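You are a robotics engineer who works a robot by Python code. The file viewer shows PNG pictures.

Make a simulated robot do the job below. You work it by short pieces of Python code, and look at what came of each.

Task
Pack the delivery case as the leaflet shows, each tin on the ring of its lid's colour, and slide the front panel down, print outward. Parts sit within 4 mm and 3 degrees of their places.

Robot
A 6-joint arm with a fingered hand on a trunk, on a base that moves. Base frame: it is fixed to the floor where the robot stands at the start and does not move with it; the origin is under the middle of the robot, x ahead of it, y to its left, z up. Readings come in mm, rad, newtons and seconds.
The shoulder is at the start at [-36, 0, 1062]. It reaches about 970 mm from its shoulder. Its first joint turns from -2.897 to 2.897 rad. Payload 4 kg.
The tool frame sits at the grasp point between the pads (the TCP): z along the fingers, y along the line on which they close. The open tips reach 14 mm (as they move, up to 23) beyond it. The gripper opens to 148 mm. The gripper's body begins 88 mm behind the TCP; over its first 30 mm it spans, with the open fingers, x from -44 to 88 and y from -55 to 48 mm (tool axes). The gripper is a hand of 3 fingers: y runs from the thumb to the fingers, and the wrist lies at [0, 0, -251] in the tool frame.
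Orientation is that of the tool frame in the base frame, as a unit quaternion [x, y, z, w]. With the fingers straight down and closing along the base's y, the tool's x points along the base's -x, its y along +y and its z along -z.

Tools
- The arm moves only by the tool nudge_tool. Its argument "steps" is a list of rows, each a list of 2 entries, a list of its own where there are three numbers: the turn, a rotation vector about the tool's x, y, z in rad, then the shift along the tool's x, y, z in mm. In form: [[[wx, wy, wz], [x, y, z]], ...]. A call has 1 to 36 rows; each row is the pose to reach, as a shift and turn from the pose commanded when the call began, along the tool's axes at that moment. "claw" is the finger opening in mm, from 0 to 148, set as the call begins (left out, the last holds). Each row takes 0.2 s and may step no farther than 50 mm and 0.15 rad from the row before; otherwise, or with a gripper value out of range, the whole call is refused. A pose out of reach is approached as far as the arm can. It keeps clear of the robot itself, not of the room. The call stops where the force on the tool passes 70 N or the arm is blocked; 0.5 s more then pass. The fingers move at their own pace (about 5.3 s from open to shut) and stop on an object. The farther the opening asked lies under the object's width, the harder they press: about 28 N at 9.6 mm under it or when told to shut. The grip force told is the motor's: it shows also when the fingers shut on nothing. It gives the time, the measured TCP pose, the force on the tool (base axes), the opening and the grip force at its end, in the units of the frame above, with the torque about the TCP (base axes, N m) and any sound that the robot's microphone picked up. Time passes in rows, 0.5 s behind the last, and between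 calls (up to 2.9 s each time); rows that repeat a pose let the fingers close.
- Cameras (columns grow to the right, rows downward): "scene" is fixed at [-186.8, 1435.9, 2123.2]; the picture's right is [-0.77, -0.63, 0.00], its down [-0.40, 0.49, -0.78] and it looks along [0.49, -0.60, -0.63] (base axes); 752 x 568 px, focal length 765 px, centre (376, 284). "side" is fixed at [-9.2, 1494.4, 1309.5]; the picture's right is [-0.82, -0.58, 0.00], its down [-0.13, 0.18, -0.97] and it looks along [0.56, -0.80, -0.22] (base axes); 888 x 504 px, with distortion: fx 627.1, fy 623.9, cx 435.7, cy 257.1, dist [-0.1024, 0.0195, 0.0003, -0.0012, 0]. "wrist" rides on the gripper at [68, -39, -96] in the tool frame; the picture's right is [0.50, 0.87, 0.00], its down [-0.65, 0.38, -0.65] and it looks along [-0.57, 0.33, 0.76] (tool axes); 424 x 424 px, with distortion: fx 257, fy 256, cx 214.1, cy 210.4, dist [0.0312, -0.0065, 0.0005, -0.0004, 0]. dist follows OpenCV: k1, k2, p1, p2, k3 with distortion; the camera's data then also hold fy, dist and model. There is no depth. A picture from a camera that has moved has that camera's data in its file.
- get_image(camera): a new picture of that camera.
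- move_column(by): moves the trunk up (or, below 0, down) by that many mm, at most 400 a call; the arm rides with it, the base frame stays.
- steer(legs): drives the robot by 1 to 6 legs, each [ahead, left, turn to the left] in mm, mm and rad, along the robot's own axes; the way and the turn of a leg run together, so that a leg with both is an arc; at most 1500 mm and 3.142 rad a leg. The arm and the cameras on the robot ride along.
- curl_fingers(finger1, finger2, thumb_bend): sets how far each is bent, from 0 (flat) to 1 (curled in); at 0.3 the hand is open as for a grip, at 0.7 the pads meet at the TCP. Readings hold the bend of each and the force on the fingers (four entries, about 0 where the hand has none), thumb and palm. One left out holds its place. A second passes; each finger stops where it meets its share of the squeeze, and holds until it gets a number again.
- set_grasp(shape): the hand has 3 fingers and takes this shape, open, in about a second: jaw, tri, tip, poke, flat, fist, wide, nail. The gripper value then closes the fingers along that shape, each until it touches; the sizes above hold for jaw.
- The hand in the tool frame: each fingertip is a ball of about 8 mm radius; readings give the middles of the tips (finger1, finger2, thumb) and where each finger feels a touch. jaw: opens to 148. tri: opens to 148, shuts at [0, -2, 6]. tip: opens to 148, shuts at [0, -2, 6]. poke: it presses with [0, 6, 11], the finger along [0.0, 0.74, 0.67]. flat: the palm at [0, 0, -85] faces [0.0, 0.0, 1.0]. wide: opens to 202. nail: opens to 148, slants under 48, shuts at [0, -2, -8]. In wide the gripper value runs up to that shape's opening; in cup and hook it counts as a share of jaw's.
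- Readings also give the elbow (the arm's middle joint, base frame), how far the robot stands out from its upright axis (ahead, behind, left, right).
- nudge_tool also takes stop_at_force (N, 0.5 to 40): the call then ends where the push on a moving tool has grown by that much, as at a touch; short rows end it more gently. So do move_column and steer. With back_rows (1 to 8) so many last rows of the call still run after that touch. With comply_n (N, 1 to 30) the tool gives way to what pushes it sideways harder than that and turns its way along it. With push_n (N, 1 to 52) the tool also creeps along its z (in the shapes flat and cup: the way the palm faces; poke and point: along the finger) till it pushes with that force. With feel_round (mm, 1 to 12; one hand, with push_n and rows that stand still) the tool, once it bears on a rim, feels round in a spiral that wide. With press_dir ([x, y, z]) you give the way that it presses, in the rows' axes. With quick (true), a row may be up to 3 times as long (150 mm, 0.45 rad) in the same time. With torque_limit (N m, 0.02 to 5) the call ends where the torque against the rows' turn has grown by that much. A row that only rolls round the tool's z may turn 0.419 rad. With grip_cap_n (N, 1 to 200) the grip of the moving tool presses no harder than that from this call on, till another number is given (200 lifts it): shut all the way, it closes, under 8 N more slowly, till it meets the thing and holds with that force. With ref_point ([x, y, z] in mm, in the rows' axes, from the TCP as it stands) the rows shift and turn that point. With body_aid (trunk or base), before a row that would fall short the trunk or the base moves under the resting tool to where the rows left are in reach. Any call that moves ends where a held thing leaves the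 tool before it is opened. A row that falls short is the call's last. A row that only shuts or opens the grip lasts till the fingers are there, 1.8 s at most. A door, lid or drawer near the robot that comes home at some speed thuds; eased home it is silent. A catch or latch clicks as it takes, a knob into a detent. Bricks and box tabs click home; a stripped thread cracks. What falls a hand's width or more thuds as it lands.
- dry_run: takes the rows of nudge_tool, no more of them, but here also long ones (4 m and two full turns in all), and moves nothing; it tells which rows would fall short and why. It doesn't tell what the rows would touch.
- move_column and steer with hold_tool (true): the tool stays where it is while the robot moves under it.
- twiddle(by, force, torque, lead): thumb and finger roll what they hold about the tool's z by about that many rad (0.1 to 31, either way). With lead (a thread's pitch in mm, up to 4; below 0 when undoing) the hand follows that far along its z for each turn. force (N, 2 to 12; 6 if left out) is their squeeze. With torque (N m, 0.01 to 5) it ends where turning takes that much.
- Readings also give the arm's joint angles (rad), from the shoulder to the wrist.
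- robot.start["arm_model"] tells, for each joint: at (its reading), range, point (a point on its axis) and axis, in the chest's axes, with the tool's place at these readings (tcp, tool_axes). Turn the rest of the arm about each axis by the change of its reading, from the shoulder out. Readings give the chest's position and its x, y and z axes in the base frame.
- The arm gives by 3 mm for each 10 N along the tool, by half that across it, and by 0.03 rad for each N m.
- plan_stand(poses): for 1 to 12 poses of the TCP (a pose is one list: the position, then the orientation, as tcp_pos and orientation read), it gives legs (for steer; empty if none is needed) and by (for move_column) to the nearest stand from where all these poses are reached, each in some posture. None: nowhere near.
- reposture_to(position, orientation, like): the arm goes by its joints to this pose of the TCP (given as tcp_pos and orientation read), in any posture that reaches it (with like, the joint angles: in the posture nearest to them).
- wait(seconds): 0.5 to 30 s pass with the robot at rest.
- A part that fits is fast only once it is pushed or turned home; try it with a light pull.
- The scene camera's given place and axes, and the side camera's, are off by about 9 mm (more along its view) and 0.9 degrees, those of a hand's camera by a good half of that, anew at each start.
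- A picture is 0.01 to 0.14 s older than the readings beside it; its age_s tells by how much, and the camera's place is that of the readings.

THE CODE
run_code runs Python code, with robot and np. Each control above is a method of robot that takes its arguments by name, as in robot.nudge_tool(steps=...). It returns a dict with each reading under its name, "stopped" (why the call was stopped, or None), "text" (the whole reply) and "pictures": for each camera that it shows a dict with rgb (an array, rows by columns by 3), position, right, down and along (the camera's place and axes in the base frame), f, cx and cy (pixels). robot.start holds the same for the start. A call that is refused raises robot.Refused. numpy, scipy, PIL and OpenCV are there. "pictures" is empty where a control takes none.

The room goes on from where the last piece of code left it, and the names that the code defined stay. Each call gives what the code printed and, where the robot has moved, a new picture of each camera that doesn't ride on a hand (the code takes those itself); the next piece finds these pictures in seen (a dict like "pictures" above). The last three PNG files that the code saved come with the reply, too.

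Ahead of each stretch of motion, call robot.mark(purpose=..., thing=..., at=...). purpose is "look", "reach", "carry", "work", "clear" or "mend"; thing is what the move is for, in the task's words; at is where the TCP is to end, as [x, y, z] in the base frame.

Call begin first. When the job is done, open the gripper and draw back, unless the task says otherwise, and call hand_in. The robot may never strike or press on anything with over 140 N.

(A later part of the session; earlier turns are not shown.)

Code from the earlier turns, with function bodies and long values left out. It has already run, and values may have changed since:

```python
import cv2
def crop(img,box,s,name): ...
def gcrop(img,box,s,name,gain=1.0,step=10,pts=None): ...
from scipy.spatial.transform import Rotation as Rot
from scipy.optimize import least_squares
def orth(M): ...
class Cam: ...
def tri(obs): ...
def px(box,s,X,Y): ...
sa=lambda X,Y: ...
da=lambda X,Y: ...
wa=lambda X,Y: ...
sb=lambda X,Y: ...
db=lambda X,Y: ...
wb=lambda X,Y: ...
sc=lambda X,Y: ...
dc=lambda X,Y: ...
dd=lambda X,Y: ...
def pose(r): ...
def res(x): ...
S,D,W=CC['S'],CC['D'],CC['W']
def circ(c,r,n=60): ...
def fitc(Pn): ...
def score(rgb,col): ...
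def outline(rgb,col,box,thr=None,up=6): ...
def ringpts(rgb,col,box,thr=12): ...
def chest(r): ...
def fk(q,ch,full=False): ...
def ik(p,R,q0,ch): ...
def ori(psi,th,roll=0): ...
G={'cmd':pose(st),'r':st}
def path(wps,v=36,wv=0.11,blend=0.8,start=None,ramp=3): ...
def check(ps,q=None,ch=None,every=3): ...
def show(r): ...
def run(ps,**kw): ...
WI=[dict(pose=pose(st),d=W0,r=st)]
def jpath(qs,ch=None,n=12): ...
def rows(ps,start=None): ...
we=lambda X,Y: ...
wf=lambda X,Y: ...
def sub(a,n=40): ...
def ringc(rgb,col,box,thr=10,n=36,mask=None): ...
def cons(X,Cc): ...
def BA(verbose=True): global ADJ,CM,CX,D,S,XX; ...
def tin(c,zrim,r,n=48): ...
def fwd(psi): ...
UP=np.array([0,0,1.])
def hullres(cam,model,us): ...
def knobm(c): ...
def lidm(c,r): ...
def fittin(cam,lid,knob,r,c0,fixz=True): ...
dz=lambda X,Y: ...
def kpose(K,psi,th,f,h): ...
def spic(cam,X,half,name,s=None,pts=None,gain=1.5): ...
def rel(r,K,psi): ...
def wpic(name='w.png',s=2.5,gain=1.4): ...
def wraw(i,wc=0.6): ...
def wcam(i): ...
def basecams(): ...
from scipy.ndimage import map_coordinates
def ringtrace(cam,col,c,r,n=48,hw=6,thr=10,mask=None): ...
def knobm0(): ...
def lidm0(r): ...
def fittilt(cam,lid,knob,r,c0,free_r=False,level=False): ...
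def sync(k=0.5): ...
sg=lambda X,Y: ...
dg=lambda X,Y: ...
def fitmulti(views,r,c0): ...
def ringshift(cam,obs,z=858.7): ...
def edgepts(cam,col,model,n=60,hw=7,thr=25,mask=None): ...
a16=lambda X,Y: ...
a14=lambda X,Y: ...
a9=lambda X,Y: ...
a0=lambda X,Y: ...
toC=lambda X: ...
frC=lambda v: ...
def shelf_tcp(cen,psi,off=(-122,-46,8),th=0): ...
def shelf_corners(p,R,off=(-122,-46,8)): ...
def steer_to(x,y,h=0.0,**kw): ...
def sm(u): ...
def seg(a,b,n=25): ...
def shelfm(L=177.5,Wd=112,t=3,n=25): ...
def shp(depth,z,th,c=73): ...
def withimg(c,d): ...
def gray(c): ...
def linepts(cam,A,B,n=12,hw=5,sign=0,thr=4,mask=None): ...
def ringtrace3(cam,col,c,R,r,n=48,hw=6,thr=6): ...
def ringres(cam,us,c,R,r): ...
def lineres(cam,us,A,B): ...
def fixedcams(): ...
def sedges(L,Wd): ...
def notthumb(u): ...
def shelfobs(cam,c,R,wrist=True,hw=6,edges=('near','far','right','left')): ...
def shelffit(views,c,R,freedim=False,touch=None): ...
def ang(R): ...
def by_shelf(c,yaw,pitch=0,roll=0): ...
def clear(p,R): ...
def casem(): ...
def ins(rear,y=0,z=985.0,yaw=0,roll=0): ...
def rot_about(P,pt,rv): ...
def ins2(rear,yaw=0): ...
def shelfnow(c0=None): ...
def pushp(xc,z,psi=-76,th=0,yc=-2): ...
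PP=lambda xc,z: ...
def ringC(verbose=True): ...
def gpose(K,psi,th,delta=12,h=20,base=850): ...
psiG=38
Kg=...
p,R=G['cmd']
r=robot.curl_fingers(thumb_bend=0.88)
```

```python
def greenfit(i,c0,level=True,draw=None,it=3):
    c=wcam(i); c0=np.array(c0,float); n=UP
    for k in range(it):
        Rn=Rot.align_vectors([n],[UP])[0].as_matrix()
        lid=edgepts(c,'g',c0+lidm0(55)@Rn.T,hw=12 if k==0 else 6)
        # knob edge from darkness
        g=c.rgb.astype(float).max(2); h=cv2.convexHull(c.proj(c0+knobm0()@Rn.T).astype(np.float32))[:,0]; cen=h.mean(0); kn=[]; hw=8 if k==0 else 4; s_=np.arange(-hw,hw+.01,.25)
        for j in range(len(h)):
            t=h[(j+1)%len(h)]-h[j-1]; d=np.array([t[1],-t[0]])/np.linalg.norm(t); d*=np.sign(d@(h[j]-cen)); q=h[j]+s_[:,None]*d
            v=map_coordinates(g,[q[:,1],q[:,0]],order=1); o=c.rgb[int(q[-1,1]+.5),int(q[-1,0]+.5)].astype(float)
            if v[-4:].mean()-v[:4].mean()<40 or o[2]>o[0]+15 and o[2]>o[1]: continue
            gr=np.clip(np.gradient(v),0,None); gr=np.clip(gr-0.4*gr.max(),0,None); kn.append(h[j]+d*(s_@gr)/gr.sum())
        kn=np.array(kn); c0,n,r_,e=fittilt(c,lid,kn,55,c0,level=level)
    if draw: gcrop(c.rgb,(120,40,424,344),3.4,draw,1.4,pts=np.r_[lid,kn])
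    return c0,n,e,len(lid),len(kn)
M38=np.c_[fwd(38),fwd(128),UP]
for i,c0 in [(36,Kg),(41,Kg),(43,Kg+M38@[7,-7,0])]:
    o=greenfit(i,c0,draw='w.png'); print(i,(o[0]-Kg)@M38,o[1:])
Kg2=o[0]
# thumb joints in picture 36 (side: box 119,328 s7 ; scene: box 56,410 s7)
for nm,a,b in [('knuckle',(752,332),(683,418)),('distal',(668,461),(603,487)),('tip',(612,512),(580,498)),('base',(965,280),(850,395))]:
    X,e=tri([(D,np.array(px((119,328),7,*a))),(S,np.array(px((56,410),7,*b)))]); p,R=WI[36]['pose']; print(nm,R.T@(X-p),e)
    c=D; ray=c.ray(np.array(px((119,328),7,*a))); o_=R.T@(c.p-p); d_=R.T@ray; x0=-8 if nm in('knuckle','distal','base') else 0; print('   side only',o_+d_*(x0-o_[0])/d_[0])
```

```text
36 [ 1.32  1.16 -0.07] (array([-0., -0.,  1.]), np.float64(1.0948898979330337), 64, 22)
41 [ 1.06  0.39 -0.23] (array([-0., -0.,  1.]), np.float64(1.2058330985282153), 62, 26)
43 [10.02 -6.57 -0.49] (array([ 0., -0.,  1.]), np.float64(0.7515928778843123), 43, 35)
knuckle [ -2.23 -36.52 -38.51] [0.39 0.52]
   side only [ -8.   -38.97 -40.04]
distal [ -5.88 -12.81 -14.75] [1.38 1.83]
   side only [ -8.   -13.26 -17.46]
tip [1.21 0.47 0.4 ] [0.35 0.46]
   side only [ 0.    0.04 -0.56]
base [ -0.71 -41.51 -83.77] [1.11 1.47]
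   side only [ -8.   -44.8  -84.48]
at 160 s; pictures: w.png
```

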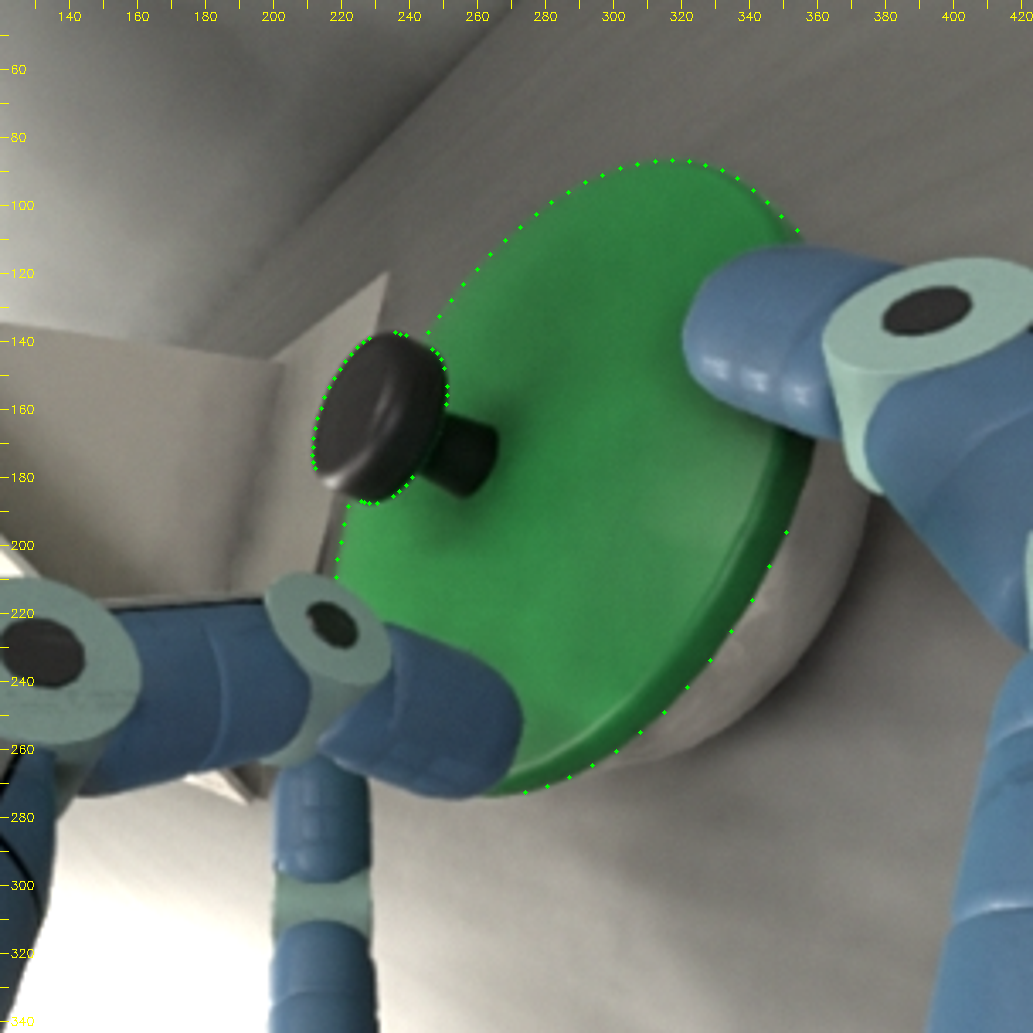

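```python
gG2=(np.r_[(Kg2+M38@[-10,-17.5,0])[:2],902.5],ori(38,7,8))
robot.mark(purpose='mend',thing='green tin',at=[float(v) for v in gG2[0]])
r=robot.curl_fingers(finger2=0.26,thumb_bend=0.765); G['r']=r; print(r['text']); rel(r,Kg2,psiG)
wpic('w.png'); o=greenfit(len(WI)-1,Kg2); print((o[0]-Kg2)@M38,o[1:]); spic('side',Kg,70,'s1.png'); spic('scene',Kg,70,'s2.png')
```

```text
t: 161.6
tcp_pos: [722.3, 1017.2, 922.5]
orientation: [0.672, -0.326, 0.292, -0.597]
wrist_force: [0.5, -0.8, 1.9]
mean force: [-0.12, 0.21, 2.16]
wrist_torque: [-0.11, -0.07, 0.01]
finger_gap: 43.4
finger_force: 1.3
shape: fingers
bend: [0.42, 0.33, 0.74]
finger forces: [2.4, 0.1, 0.0, 0.0, 0.1, 0.1]
fingertips: [[52.3, 30.2, 6.1], [-66.3, 38.0, 6.4], [-0.4, 7.1, -8.5]]
touch: [[52.1, 36.1, 13.3], -, -]
joint angles: [-0.143, 0.902, 0.0, 1.424, 2.466, 0.904, 0.361]
elbow: [291.6, 824.8, 1205.1]
trunk travel left (down, up): [-214.0, 103.0]
robot x, y, heading: [-17.0, 778.4, 0.001]
stands out: [786.0, 306.0, 357.0, 260.0]
chest position: [-83.1, 779.6, 1066.8]
chest axes: [[0.9849, 0.0007, -0.1733], [-0.0007, 1.0, 0.0001], [0.1733, 0.0001, 0.9849]]
tips (f,l,h) [[-30.27 -46.72 -18.52]
 [-31.04  71.86 -26.69]
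 [-42.16   6.04   5.95]]
touch [-23.81 -46.53 -25.22]
wrist pic 44
[ 0.88 -0.14 -0.05] (array([-0., -0.,  1.]), np.float64(0.8790111923076268), 54, 35)
s1.png side box (119, 328) s 7
s2.png scene box (56, 410) s 7
at 162 s; pictures: scene, side, w.png, s1.png, s2.png
```

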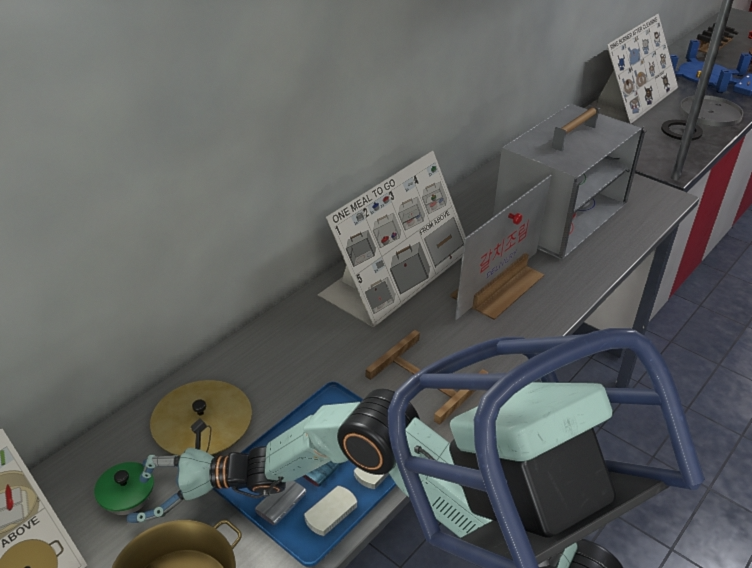

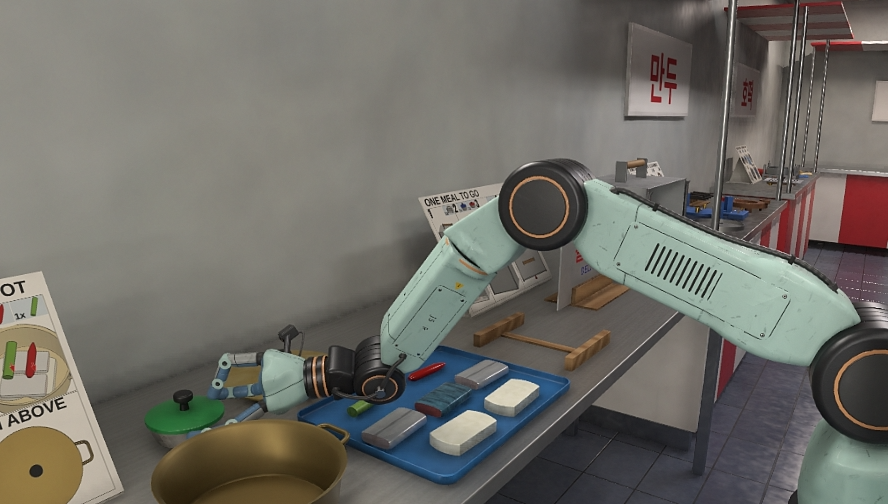

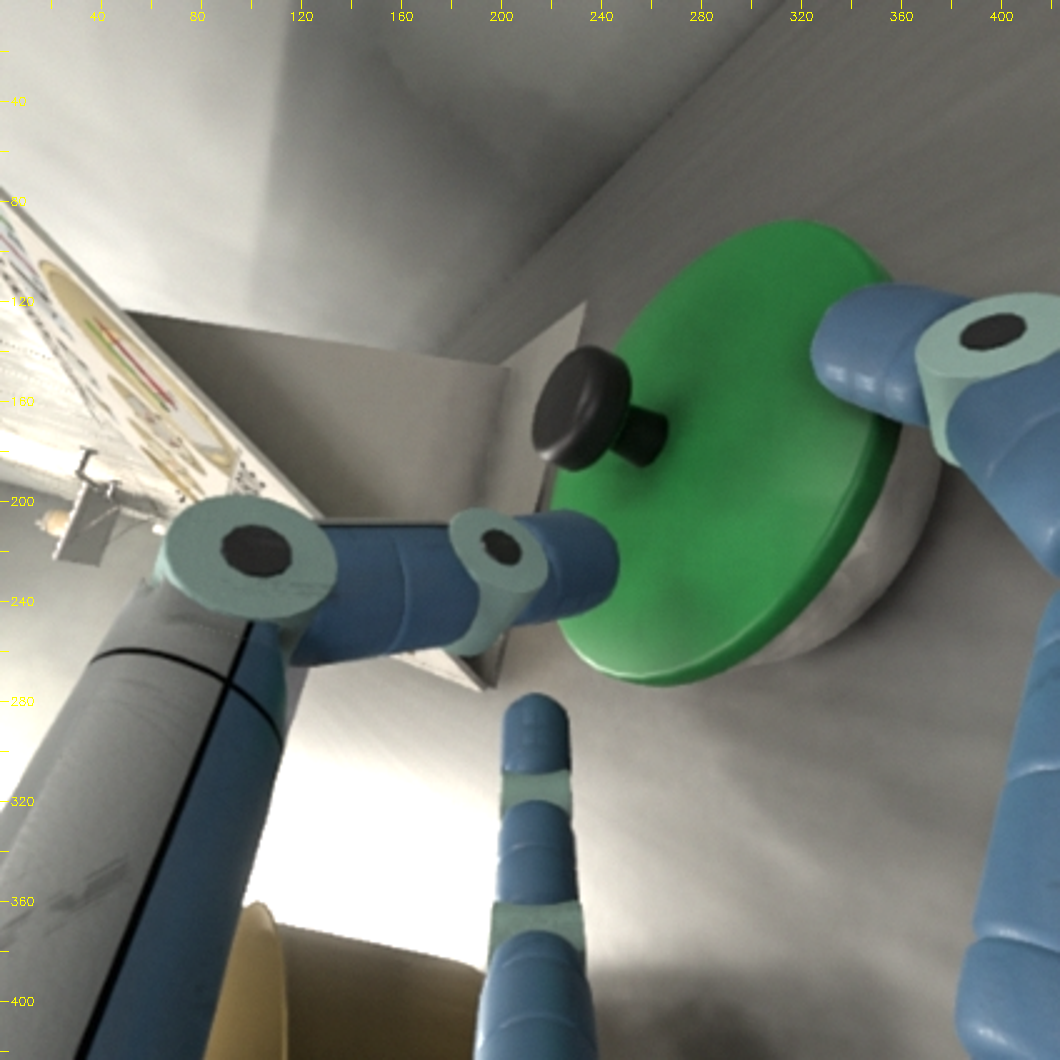

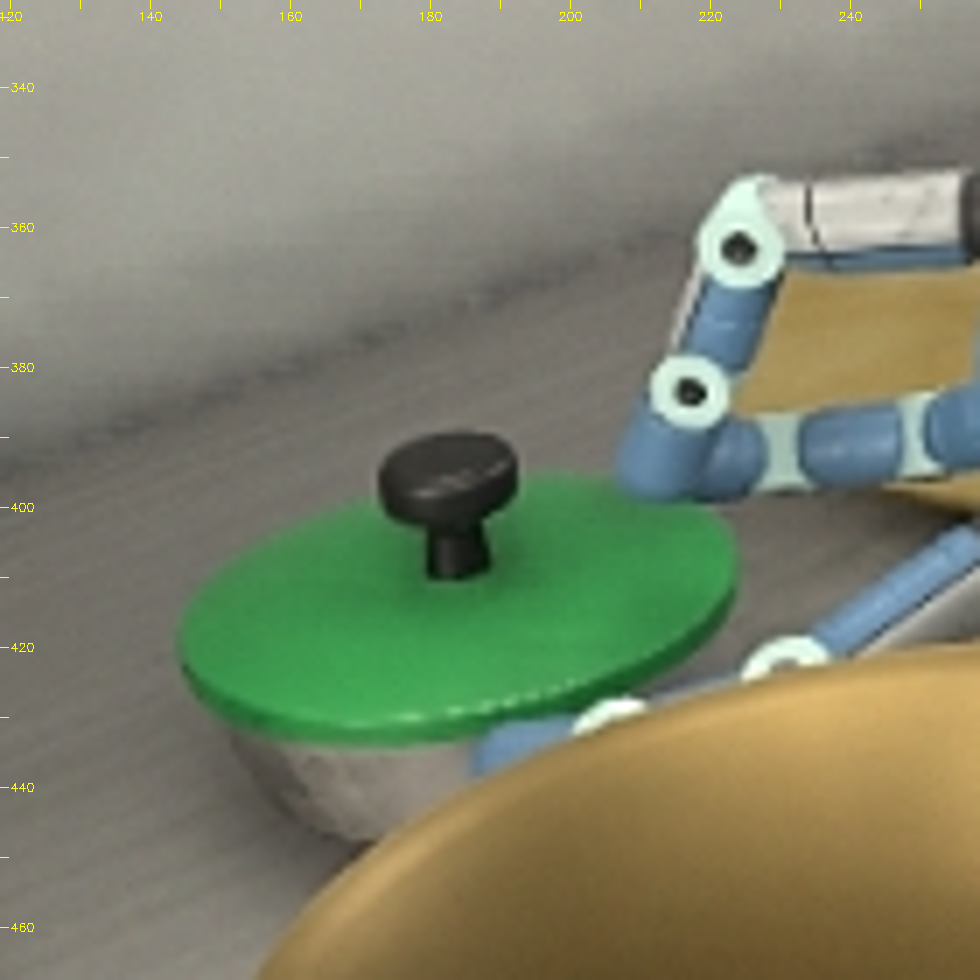

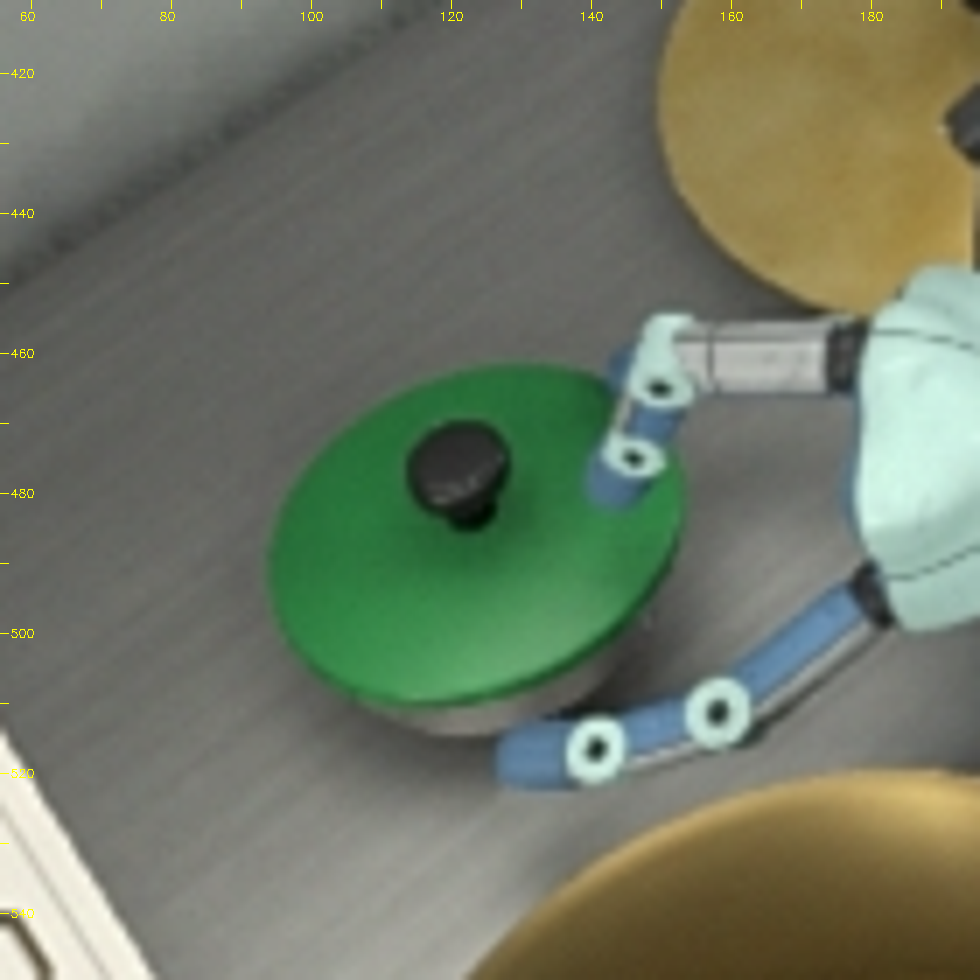

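```python
Kg2=Kg2+M38@[0.4,0,0]
def gp(f,l,z,roll,th=7): return (np.r_[(Kg2+M38@[f,l,0])[:2],z],ori(38,th,roll))
ps=path([gp(-37,-4,924.5,1),gp(-37,-13,917,5),gp(-32,-15.5,905.5,8)],v=7,ramp=2,blend=0.5)
check(ps,every=2)
r=run(ps,stop_at_force=8); rel(r,Kg2,psiG)
wpic('w.png'); o=greenfit(len(WI)-1,Kg2); print((o[0]-Kg2)@M38,o[1:]); spic('side',Kg,70,'s1.png'); spic('scene',Kg,70,'s2.png')
```

```text
0 [ 723. 1017.  922.] [-0.14  0.9   0.    1.42  2.46  0.9   0.37] e0.0 dq0.01 elb [ 291.  824. 1205.] wr [526. 864. 952.]
2 [ 726. 1008.  923.] [-0.12  0.91  0.    1.41  2.44  0.9   0.41] e0.0 dq0.03 elb [ 292.  819. 1205.] wr [530. 854. 954.]
4 [ 731. 1001.  916.] [-0.11  0.93  0.    1.38  2.42  0.9   0.49] e0.0 dq0.04 elb [ 296.  816. 1197.] wr [535. 848. 947.]
6 [ 736. 1001.  907.] [-0.11  0.96  0.    1.35  2.42  0.9   0.54] e0.0 dq0.02 elb [ 299.  816. 1187.] wr [540. 848. 937.]
7 [ 736. 1001.  906.] [-0.11  0.96  0.    1.35  2.42  0.9   0.55] e0.0 dq0.01 elb [ 300.  817. 1185.] wr [540. 848. 936.]
t 163.6 stop None | tcp [ 736.4 1000.   906.2] err [ 0.04 -1.31  0.7 ] [ 0.13 -0.17  0.15]
  F [-0.2, 0.5, -0.4] T [-0.01, -0.02, 0.02] gap 44.4 grip 0.1 ff [0.0, 0.0, 0.1, 0.1, 0.1, 0.0] bend [0.42, 0.26, 0.76]
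  tips [[52.3, 30.2, 6.1], [-75.2, 43.0, 4.3], [-0.9, 1.1, 0.4]] q [-0.108, 0.96, 0.0, 1.351, 2.417, 0.908, 0.545] base [-17.0, 778.4, 0.001]
   {"joints allow a turn about the tool's z of": [2.443, -3.491]}
tips (f,l,h) [[-30.98 -64.14 -41.93]
 [-32.5   63.89 -36.69]
 [-32.49 -15.51  -5.29]]
wrist pic 45
[ 0.23 -0.98  0.24] (array([-0., -0.,  1.]), np.float64(0.9769543658387473), 65, 24)
s1.png side box (119, 328) s 7
s2.png scene box (56, 410) s 7
at 164 s; pictures: scene, side, w.png, s1.png, s2.png
```

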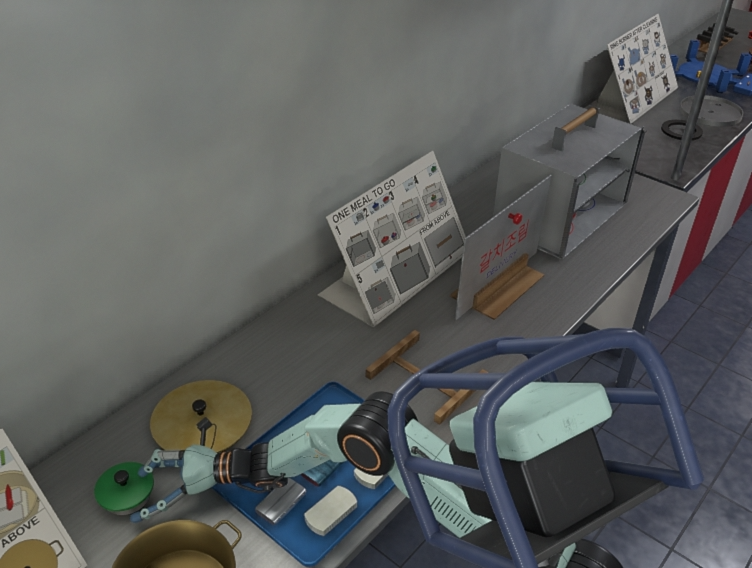

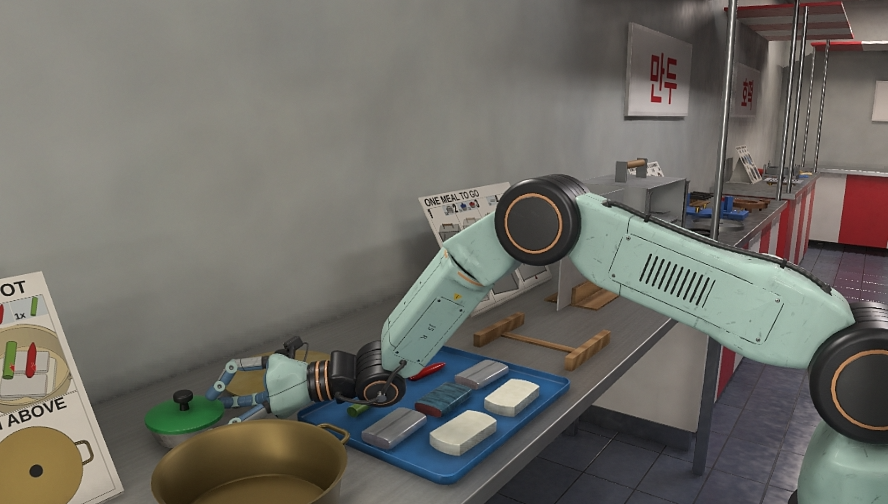

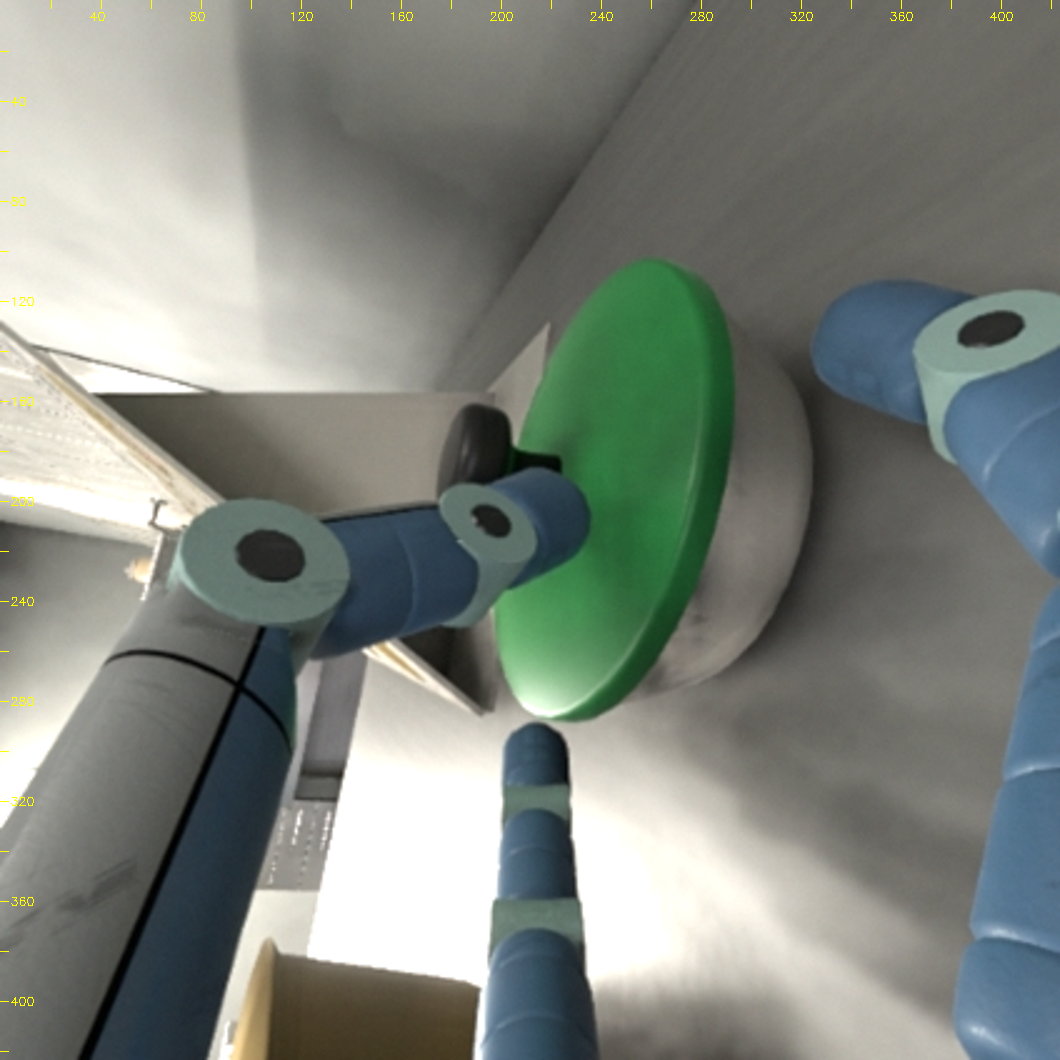

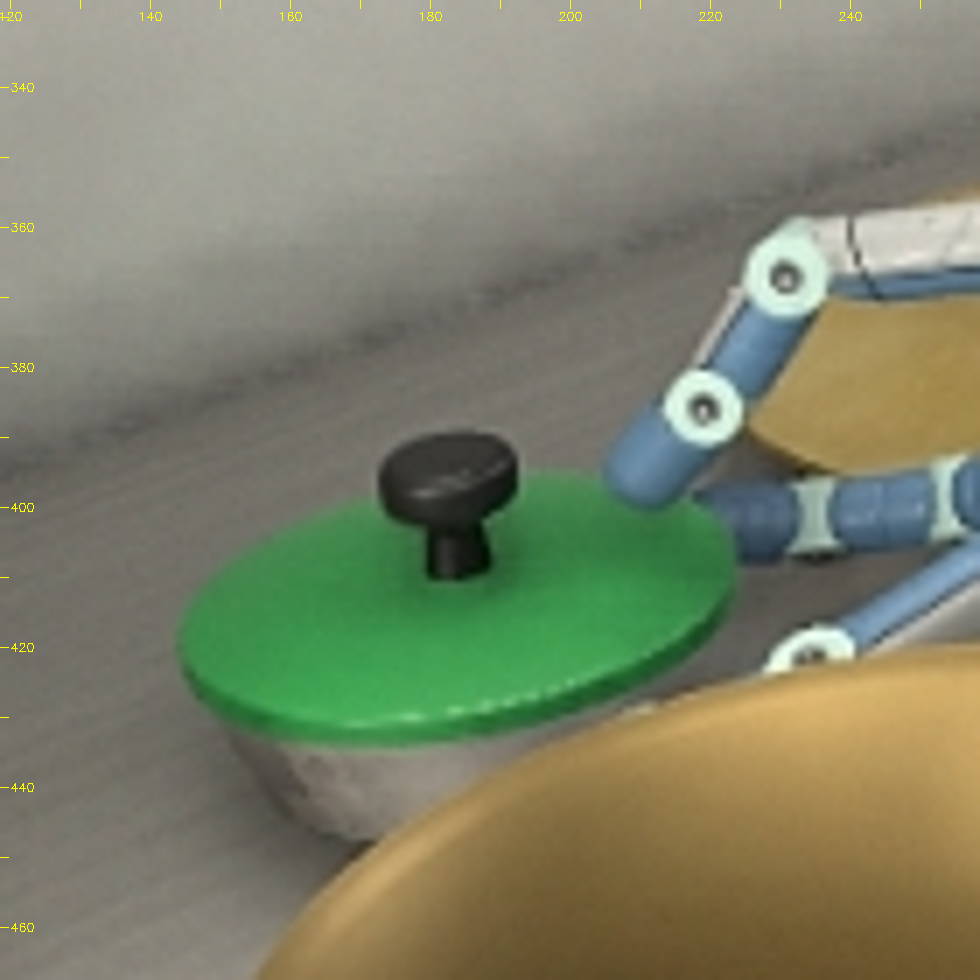

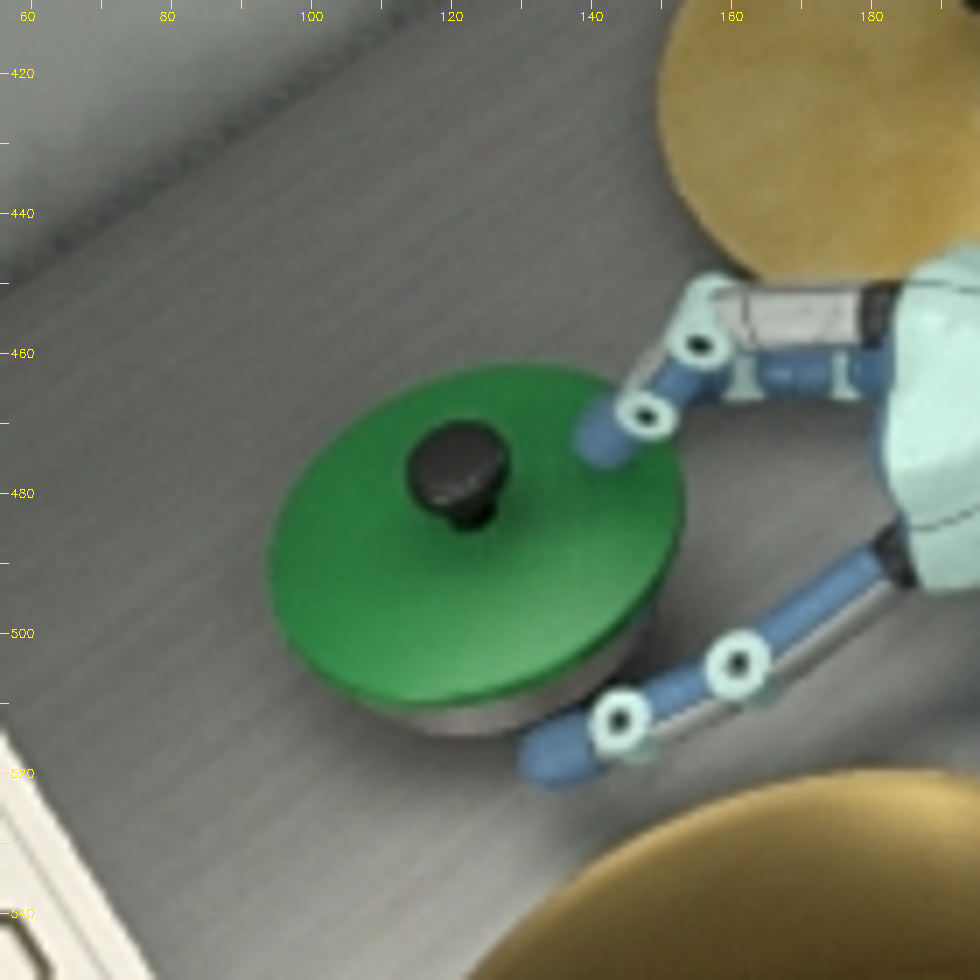

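```python
gG2=gp(-9.5,-19.7,901.8,8.7)
ps=path([gp(-20,-19,902.5,8.6),gG2],v=6,ramp=2,blend=0.5)
r=run(ps,stop_at_force=6,grip_cap_n=15); rel(r,Kg2,psiG)
wpic('w0.png'); o=greenfit(len(WI)-1,Kg2); print((o[0]-Kg2)@M38,o[1:])
if not r['stopped'] and max(r['finger forces'])<0.8 and np.abs((o[0]-Kg2)).max()<2.5:
    r=robot.curl_fingers(finger1=0.55,finger2=0.31); G['r']=r; print(r['text']); rel(r,Kg2,psiG)
wpic('w.png'); o=greenfit(len(WI)-1,Kg2); print((o[0]-Kg2)@M38,o[1:]); spic('side',Kg,70,'s1.png'); spic('scene',Kg,70,'s2.png')
```

```text
t 165.3 stop None | tcp [ 757.2 1010.7  902.4] err [ 0.53 -1.15  0.6 ] [ 0.12 -0.41  0.07]
  F [0.1, 0.3, -0.3] T [-0.04, -0.03, -0.02] gap 44.4 grip 0.0 ff [0.1, 0.0, 0.0, 0.0, 0.0, 0.0] bend [0.42, 0.26, 0.76]
  tips [[52.3, 30.2, 6.1], [-75.2, 43.0, 4.3], [-0.9, 1.1, 0.4]] q [-0.122, 1.014, 0.0, 1.232, 2.395, 0.853, 0.6] base [-17.0, 778.4, 0.001]
   {"joints allow a turn about the tool's z of": [2.269, -3.491]}
tips (f,l,h) [[ -8.01 -68.17 -46.17]
 [ -9.2   59.82 -39.74]
 [ -9.51 -19.88  -9.08]]
wrist pic 46
[ 1.65 -0.15 -0.51] (array([-0., -0.,  1.]), np.float64(1.3097969645945262), 49, 9)
t: 166.5
tcp_pos: [757.5, 1010.8, 902.2]
orientation: [0.646, -0.377, 0.245, -0.617]
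wrist_force: [0.5, 1.1, -0.6]
mean force: [0.13, 0.19, -0.09]
wrist_torque: [-0.02, 0.02, -0.02]
finger_gap: 26.5
finger_force: 5.4
shape: fingers
bend: [0.52, 0.28, 0.76]
finger forces: [5.1, 5.0, 0.1, 0.0, 0.8, 0.0]
fingertips: [[35.8, 20.6, 6.1], [-74.0, 42.2, 3.6], [-0.8, 0.1, -0.1]]
touch: [[31.3, 19.2, 7.0], [-68.9, 39.0, 2.9], [1.5, 8.3, 1.3]]
joint angles: [-0.122, 1.014, 0.0, 1.232, 2.395, 0.853, 0.599]
elbow: [307.2, 817.9, 1164.3]
trunk travel left (down, up): [-214.0, 103.0]
robot x, y, heading: [-17.0, 778.4, 0.001]
stands out: [809.0, 305.0, 357.0, 260.0]
chest position: [-82.8, 779.7, 1066.8]
chest axes: [[0.9848, 0.0007, -0.1737], [-0.0008, 1.0, -0.0001], [0.1737, 0.0002, 0.9848]]
tips (f,l,h) [[ -6.45 -53.35 -34.56]
 [ -9.66  58.45 -39.14]
 [ -9.59 -20.23  -8.25]]
touch [ -5.32 -49.11 -32.62]
touch [-10.07  52.92 -36.68]
touch [ -9.2  -21.28 -16.81]
wrist pic 47
[3.99 2.96 0.54] (array([-0.,  0.,  1.]), np.float64(0.8937245315527504), 44, 3)
s1.png side box (119, 328) s 7
s2.png scene box (56, 410) s 7
at 166 s; pictures: scene, side, w.png, s1.png, s2.png
```

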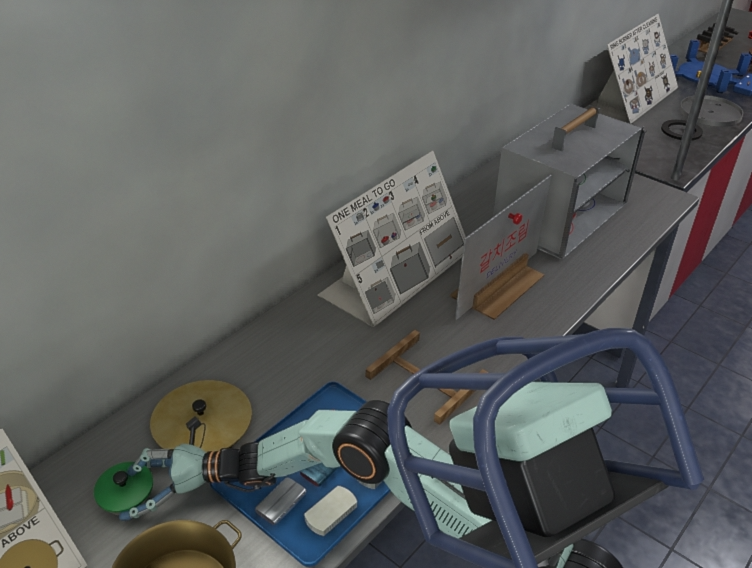

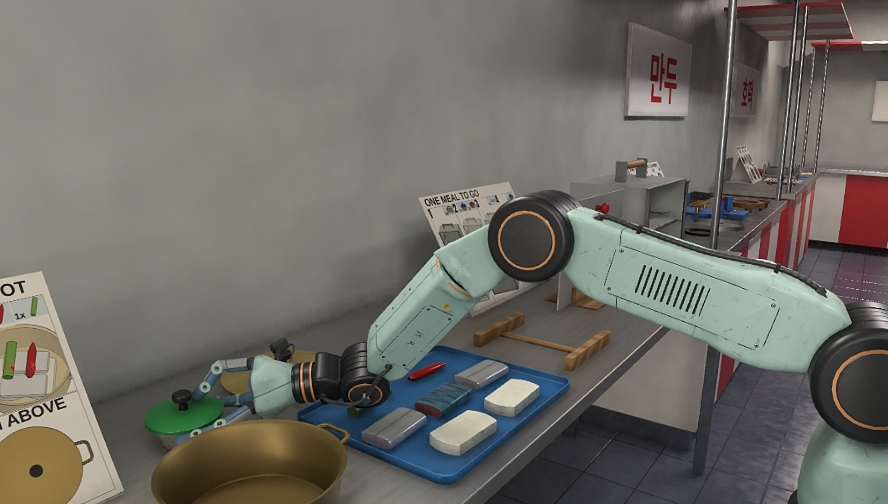

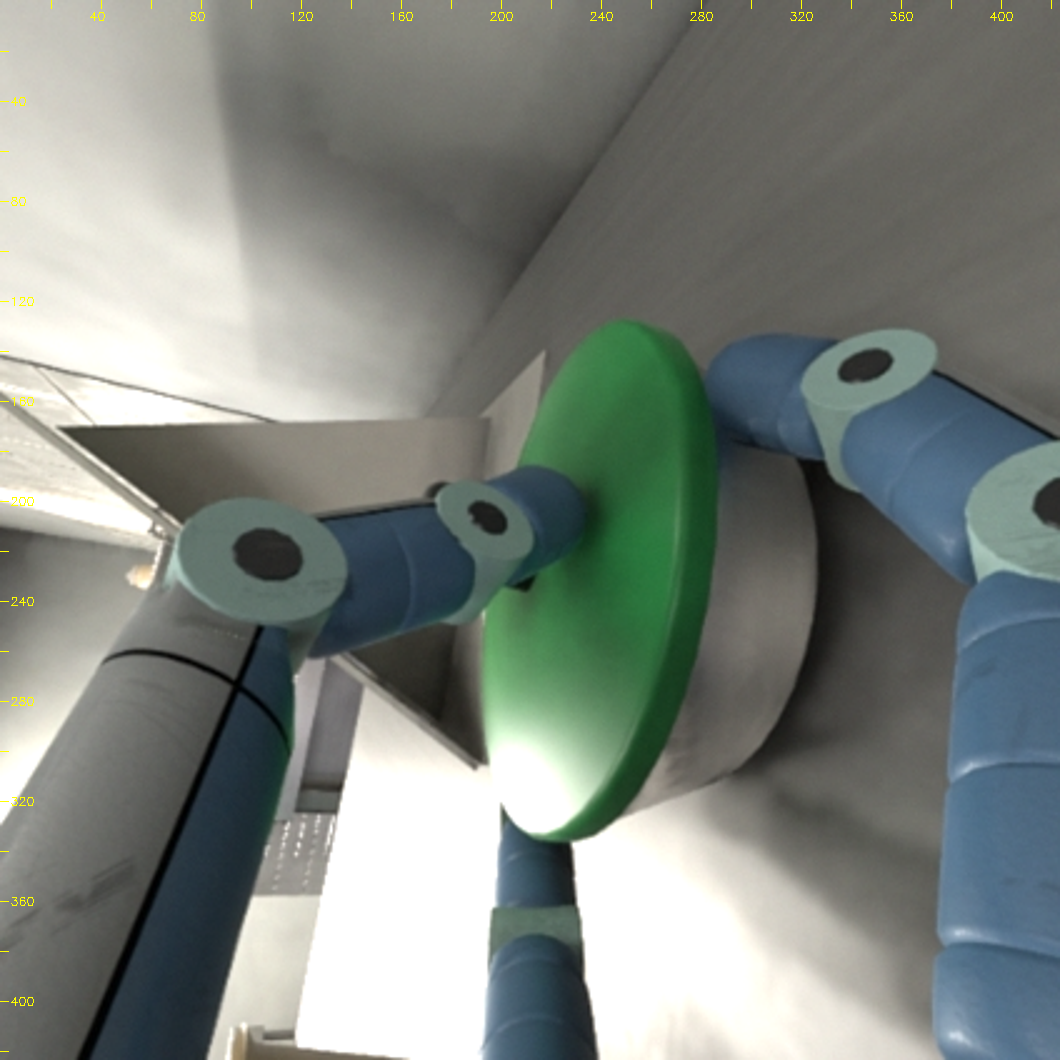

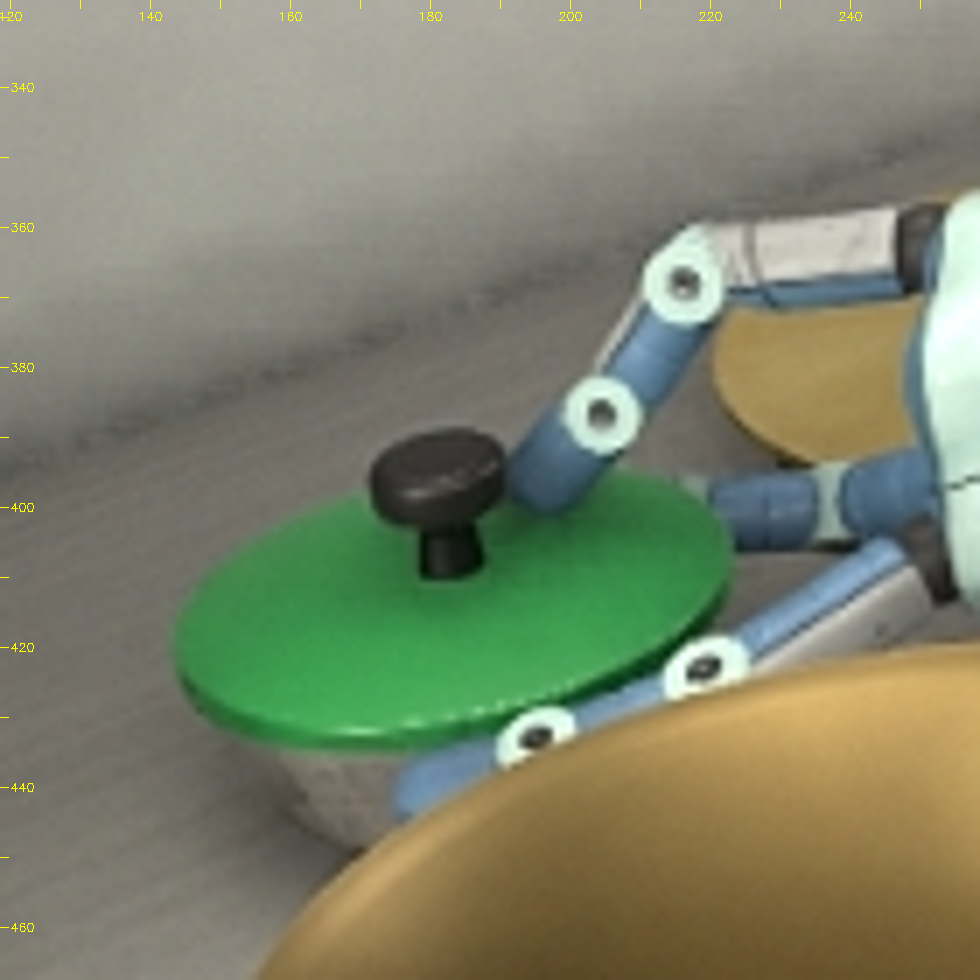

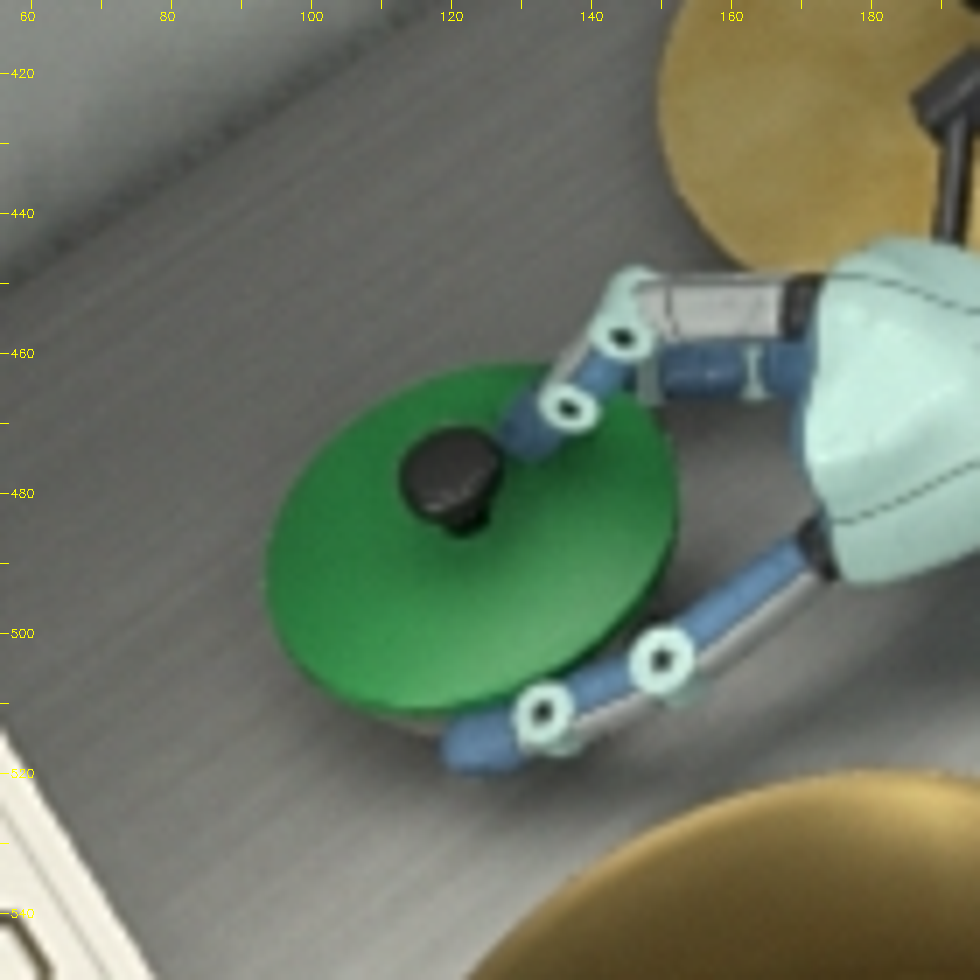

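```python
robot.mark(purpose='carry',thing='green tin',at=[float(v) for v in frC([-126,-22,1038])])
p,R=G['cmd']
r=run(path([(p+[0,0,16],R)],v=4)); rel(r,Kg2+[0,0,16],psiG)
def greenfix(c0,it=3):
    out=[]
    for c in fixedcams():
        cc=np.array(c0,float); n=UP
        out.append(c)
    return out
def greenall(c0,n0=UP,i=None,it=3,fixed=True,verbose=True):
    cams=[wcam(len(WI)-1 if i is None else i)]+(list(fixedcams()) if fixed else []); c0=np.array(c0,float)
    rv=Rot.align_vectors([n0],[UP])[0].as_rotvec(); x=np.r_[0,0,0,rv[:2]*100,np.zeros(3)]
    def model(x,j):
        R=Rot.from_rotvec([x[3]/100,x[4]/100,0]).as_matrix(); c=c0+x[:3]+(x[5:8] if j else 0); return c+lidm0(55)@R.T,c+knobm0()@R.T
    for k in range(it):
        obs=[]
        for j,c in enumerate(cams):
            L,Kn=model(x,j); obs.append(edgepts(c,'g',L,hw=(14 if k==0 else 6) if j==0 else (6 if k==0 else 3)))
        f=lambda x:np.concatenate([hullres(c,model(x,j)[0],obs[j])*(2 if j else 1) for j,c in enumerate(cams) if len(obs[j])]+[x[5:8]*0.5])
        jac=lambda x:np.array([(f(x+d)-f(x-d))/0.1 for d in np.eye(8)*0.05]).T
        s=least_squares(f,x,jac=jac,loss='soft_l1'); x=s.x
    n=Rot.from_rotvec([x[3]/100,x[4]/100,0]).apply(UP)
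    if verbose: print('pts',[len(o) for o in obs],'rms',np.sqrt(np.mean(s.fun**2)),'fixed off',x[5:8])
    return c0+x[:3],n
wpic('w.png'); c_,n_=greenall(Kg2+[0,0,16]+M38@[4,3,0]); print((c_-Kg2)@M38,np.degrees(n_@M38)); spic('side',Kg,70,'s1.png'); spic('scene',Kg,70,'s2.png')
```

```text
t 168.4 stop None | tcp [ 756.7 1011.5  918.5] err [ 0.03 -0.35  0.7 ] [ 0.04 -0.2   0.09]
  F [-0.7, -0.4, -2.5] T [-0.07, -0.01, 0.0] gap 25.3 grip 7.2 ff [6.4, 6.6, 0.1, 0.0, 0.9, 0.0] bend [0.53, 0.27, 0.75]
  tips [[34.8, 19.0, 6.8], [-73.8, 43.7, 4.4], [-0.9, -0.4, 1.1]] q [-0.122, 0.983, 0.0, 1.25, 2.386, 0.841, 0.613] base [-17.0, 778.4, 0.001]
   {'touch': [[30.3, 18.3, 8.0], [-68.5, 40.8, 3.9], [1.0, 6.8, 0.9]], "joints allow a turn about the tool's z of": [2.269, -3.491]}
tips (f,l,h) [[ -5.75 -51.55 -32.62]
 [ -9.25  59.52 -40.44]
 [ -8.54 -19.16  -7.59]]
touch [ -4.4  -47.21 -31.41]
touch [ -9.49  53.84 -38.32]
touch [ -9.62 -19.96 -14.92]
wrist pic 48
pts [60, 68, 48] rms 0.619211773863118 fixed off [ 0.06  0.59 -0.77]
[ 8.21  4.09 14.81] [ 9.86  3.74 56.32]
s1.png side box (119, 328) s 7
s2.png scene box (56, 410) s 7
at 168 s; pictures: scene, side, w.png, s1.png, s2.png
```

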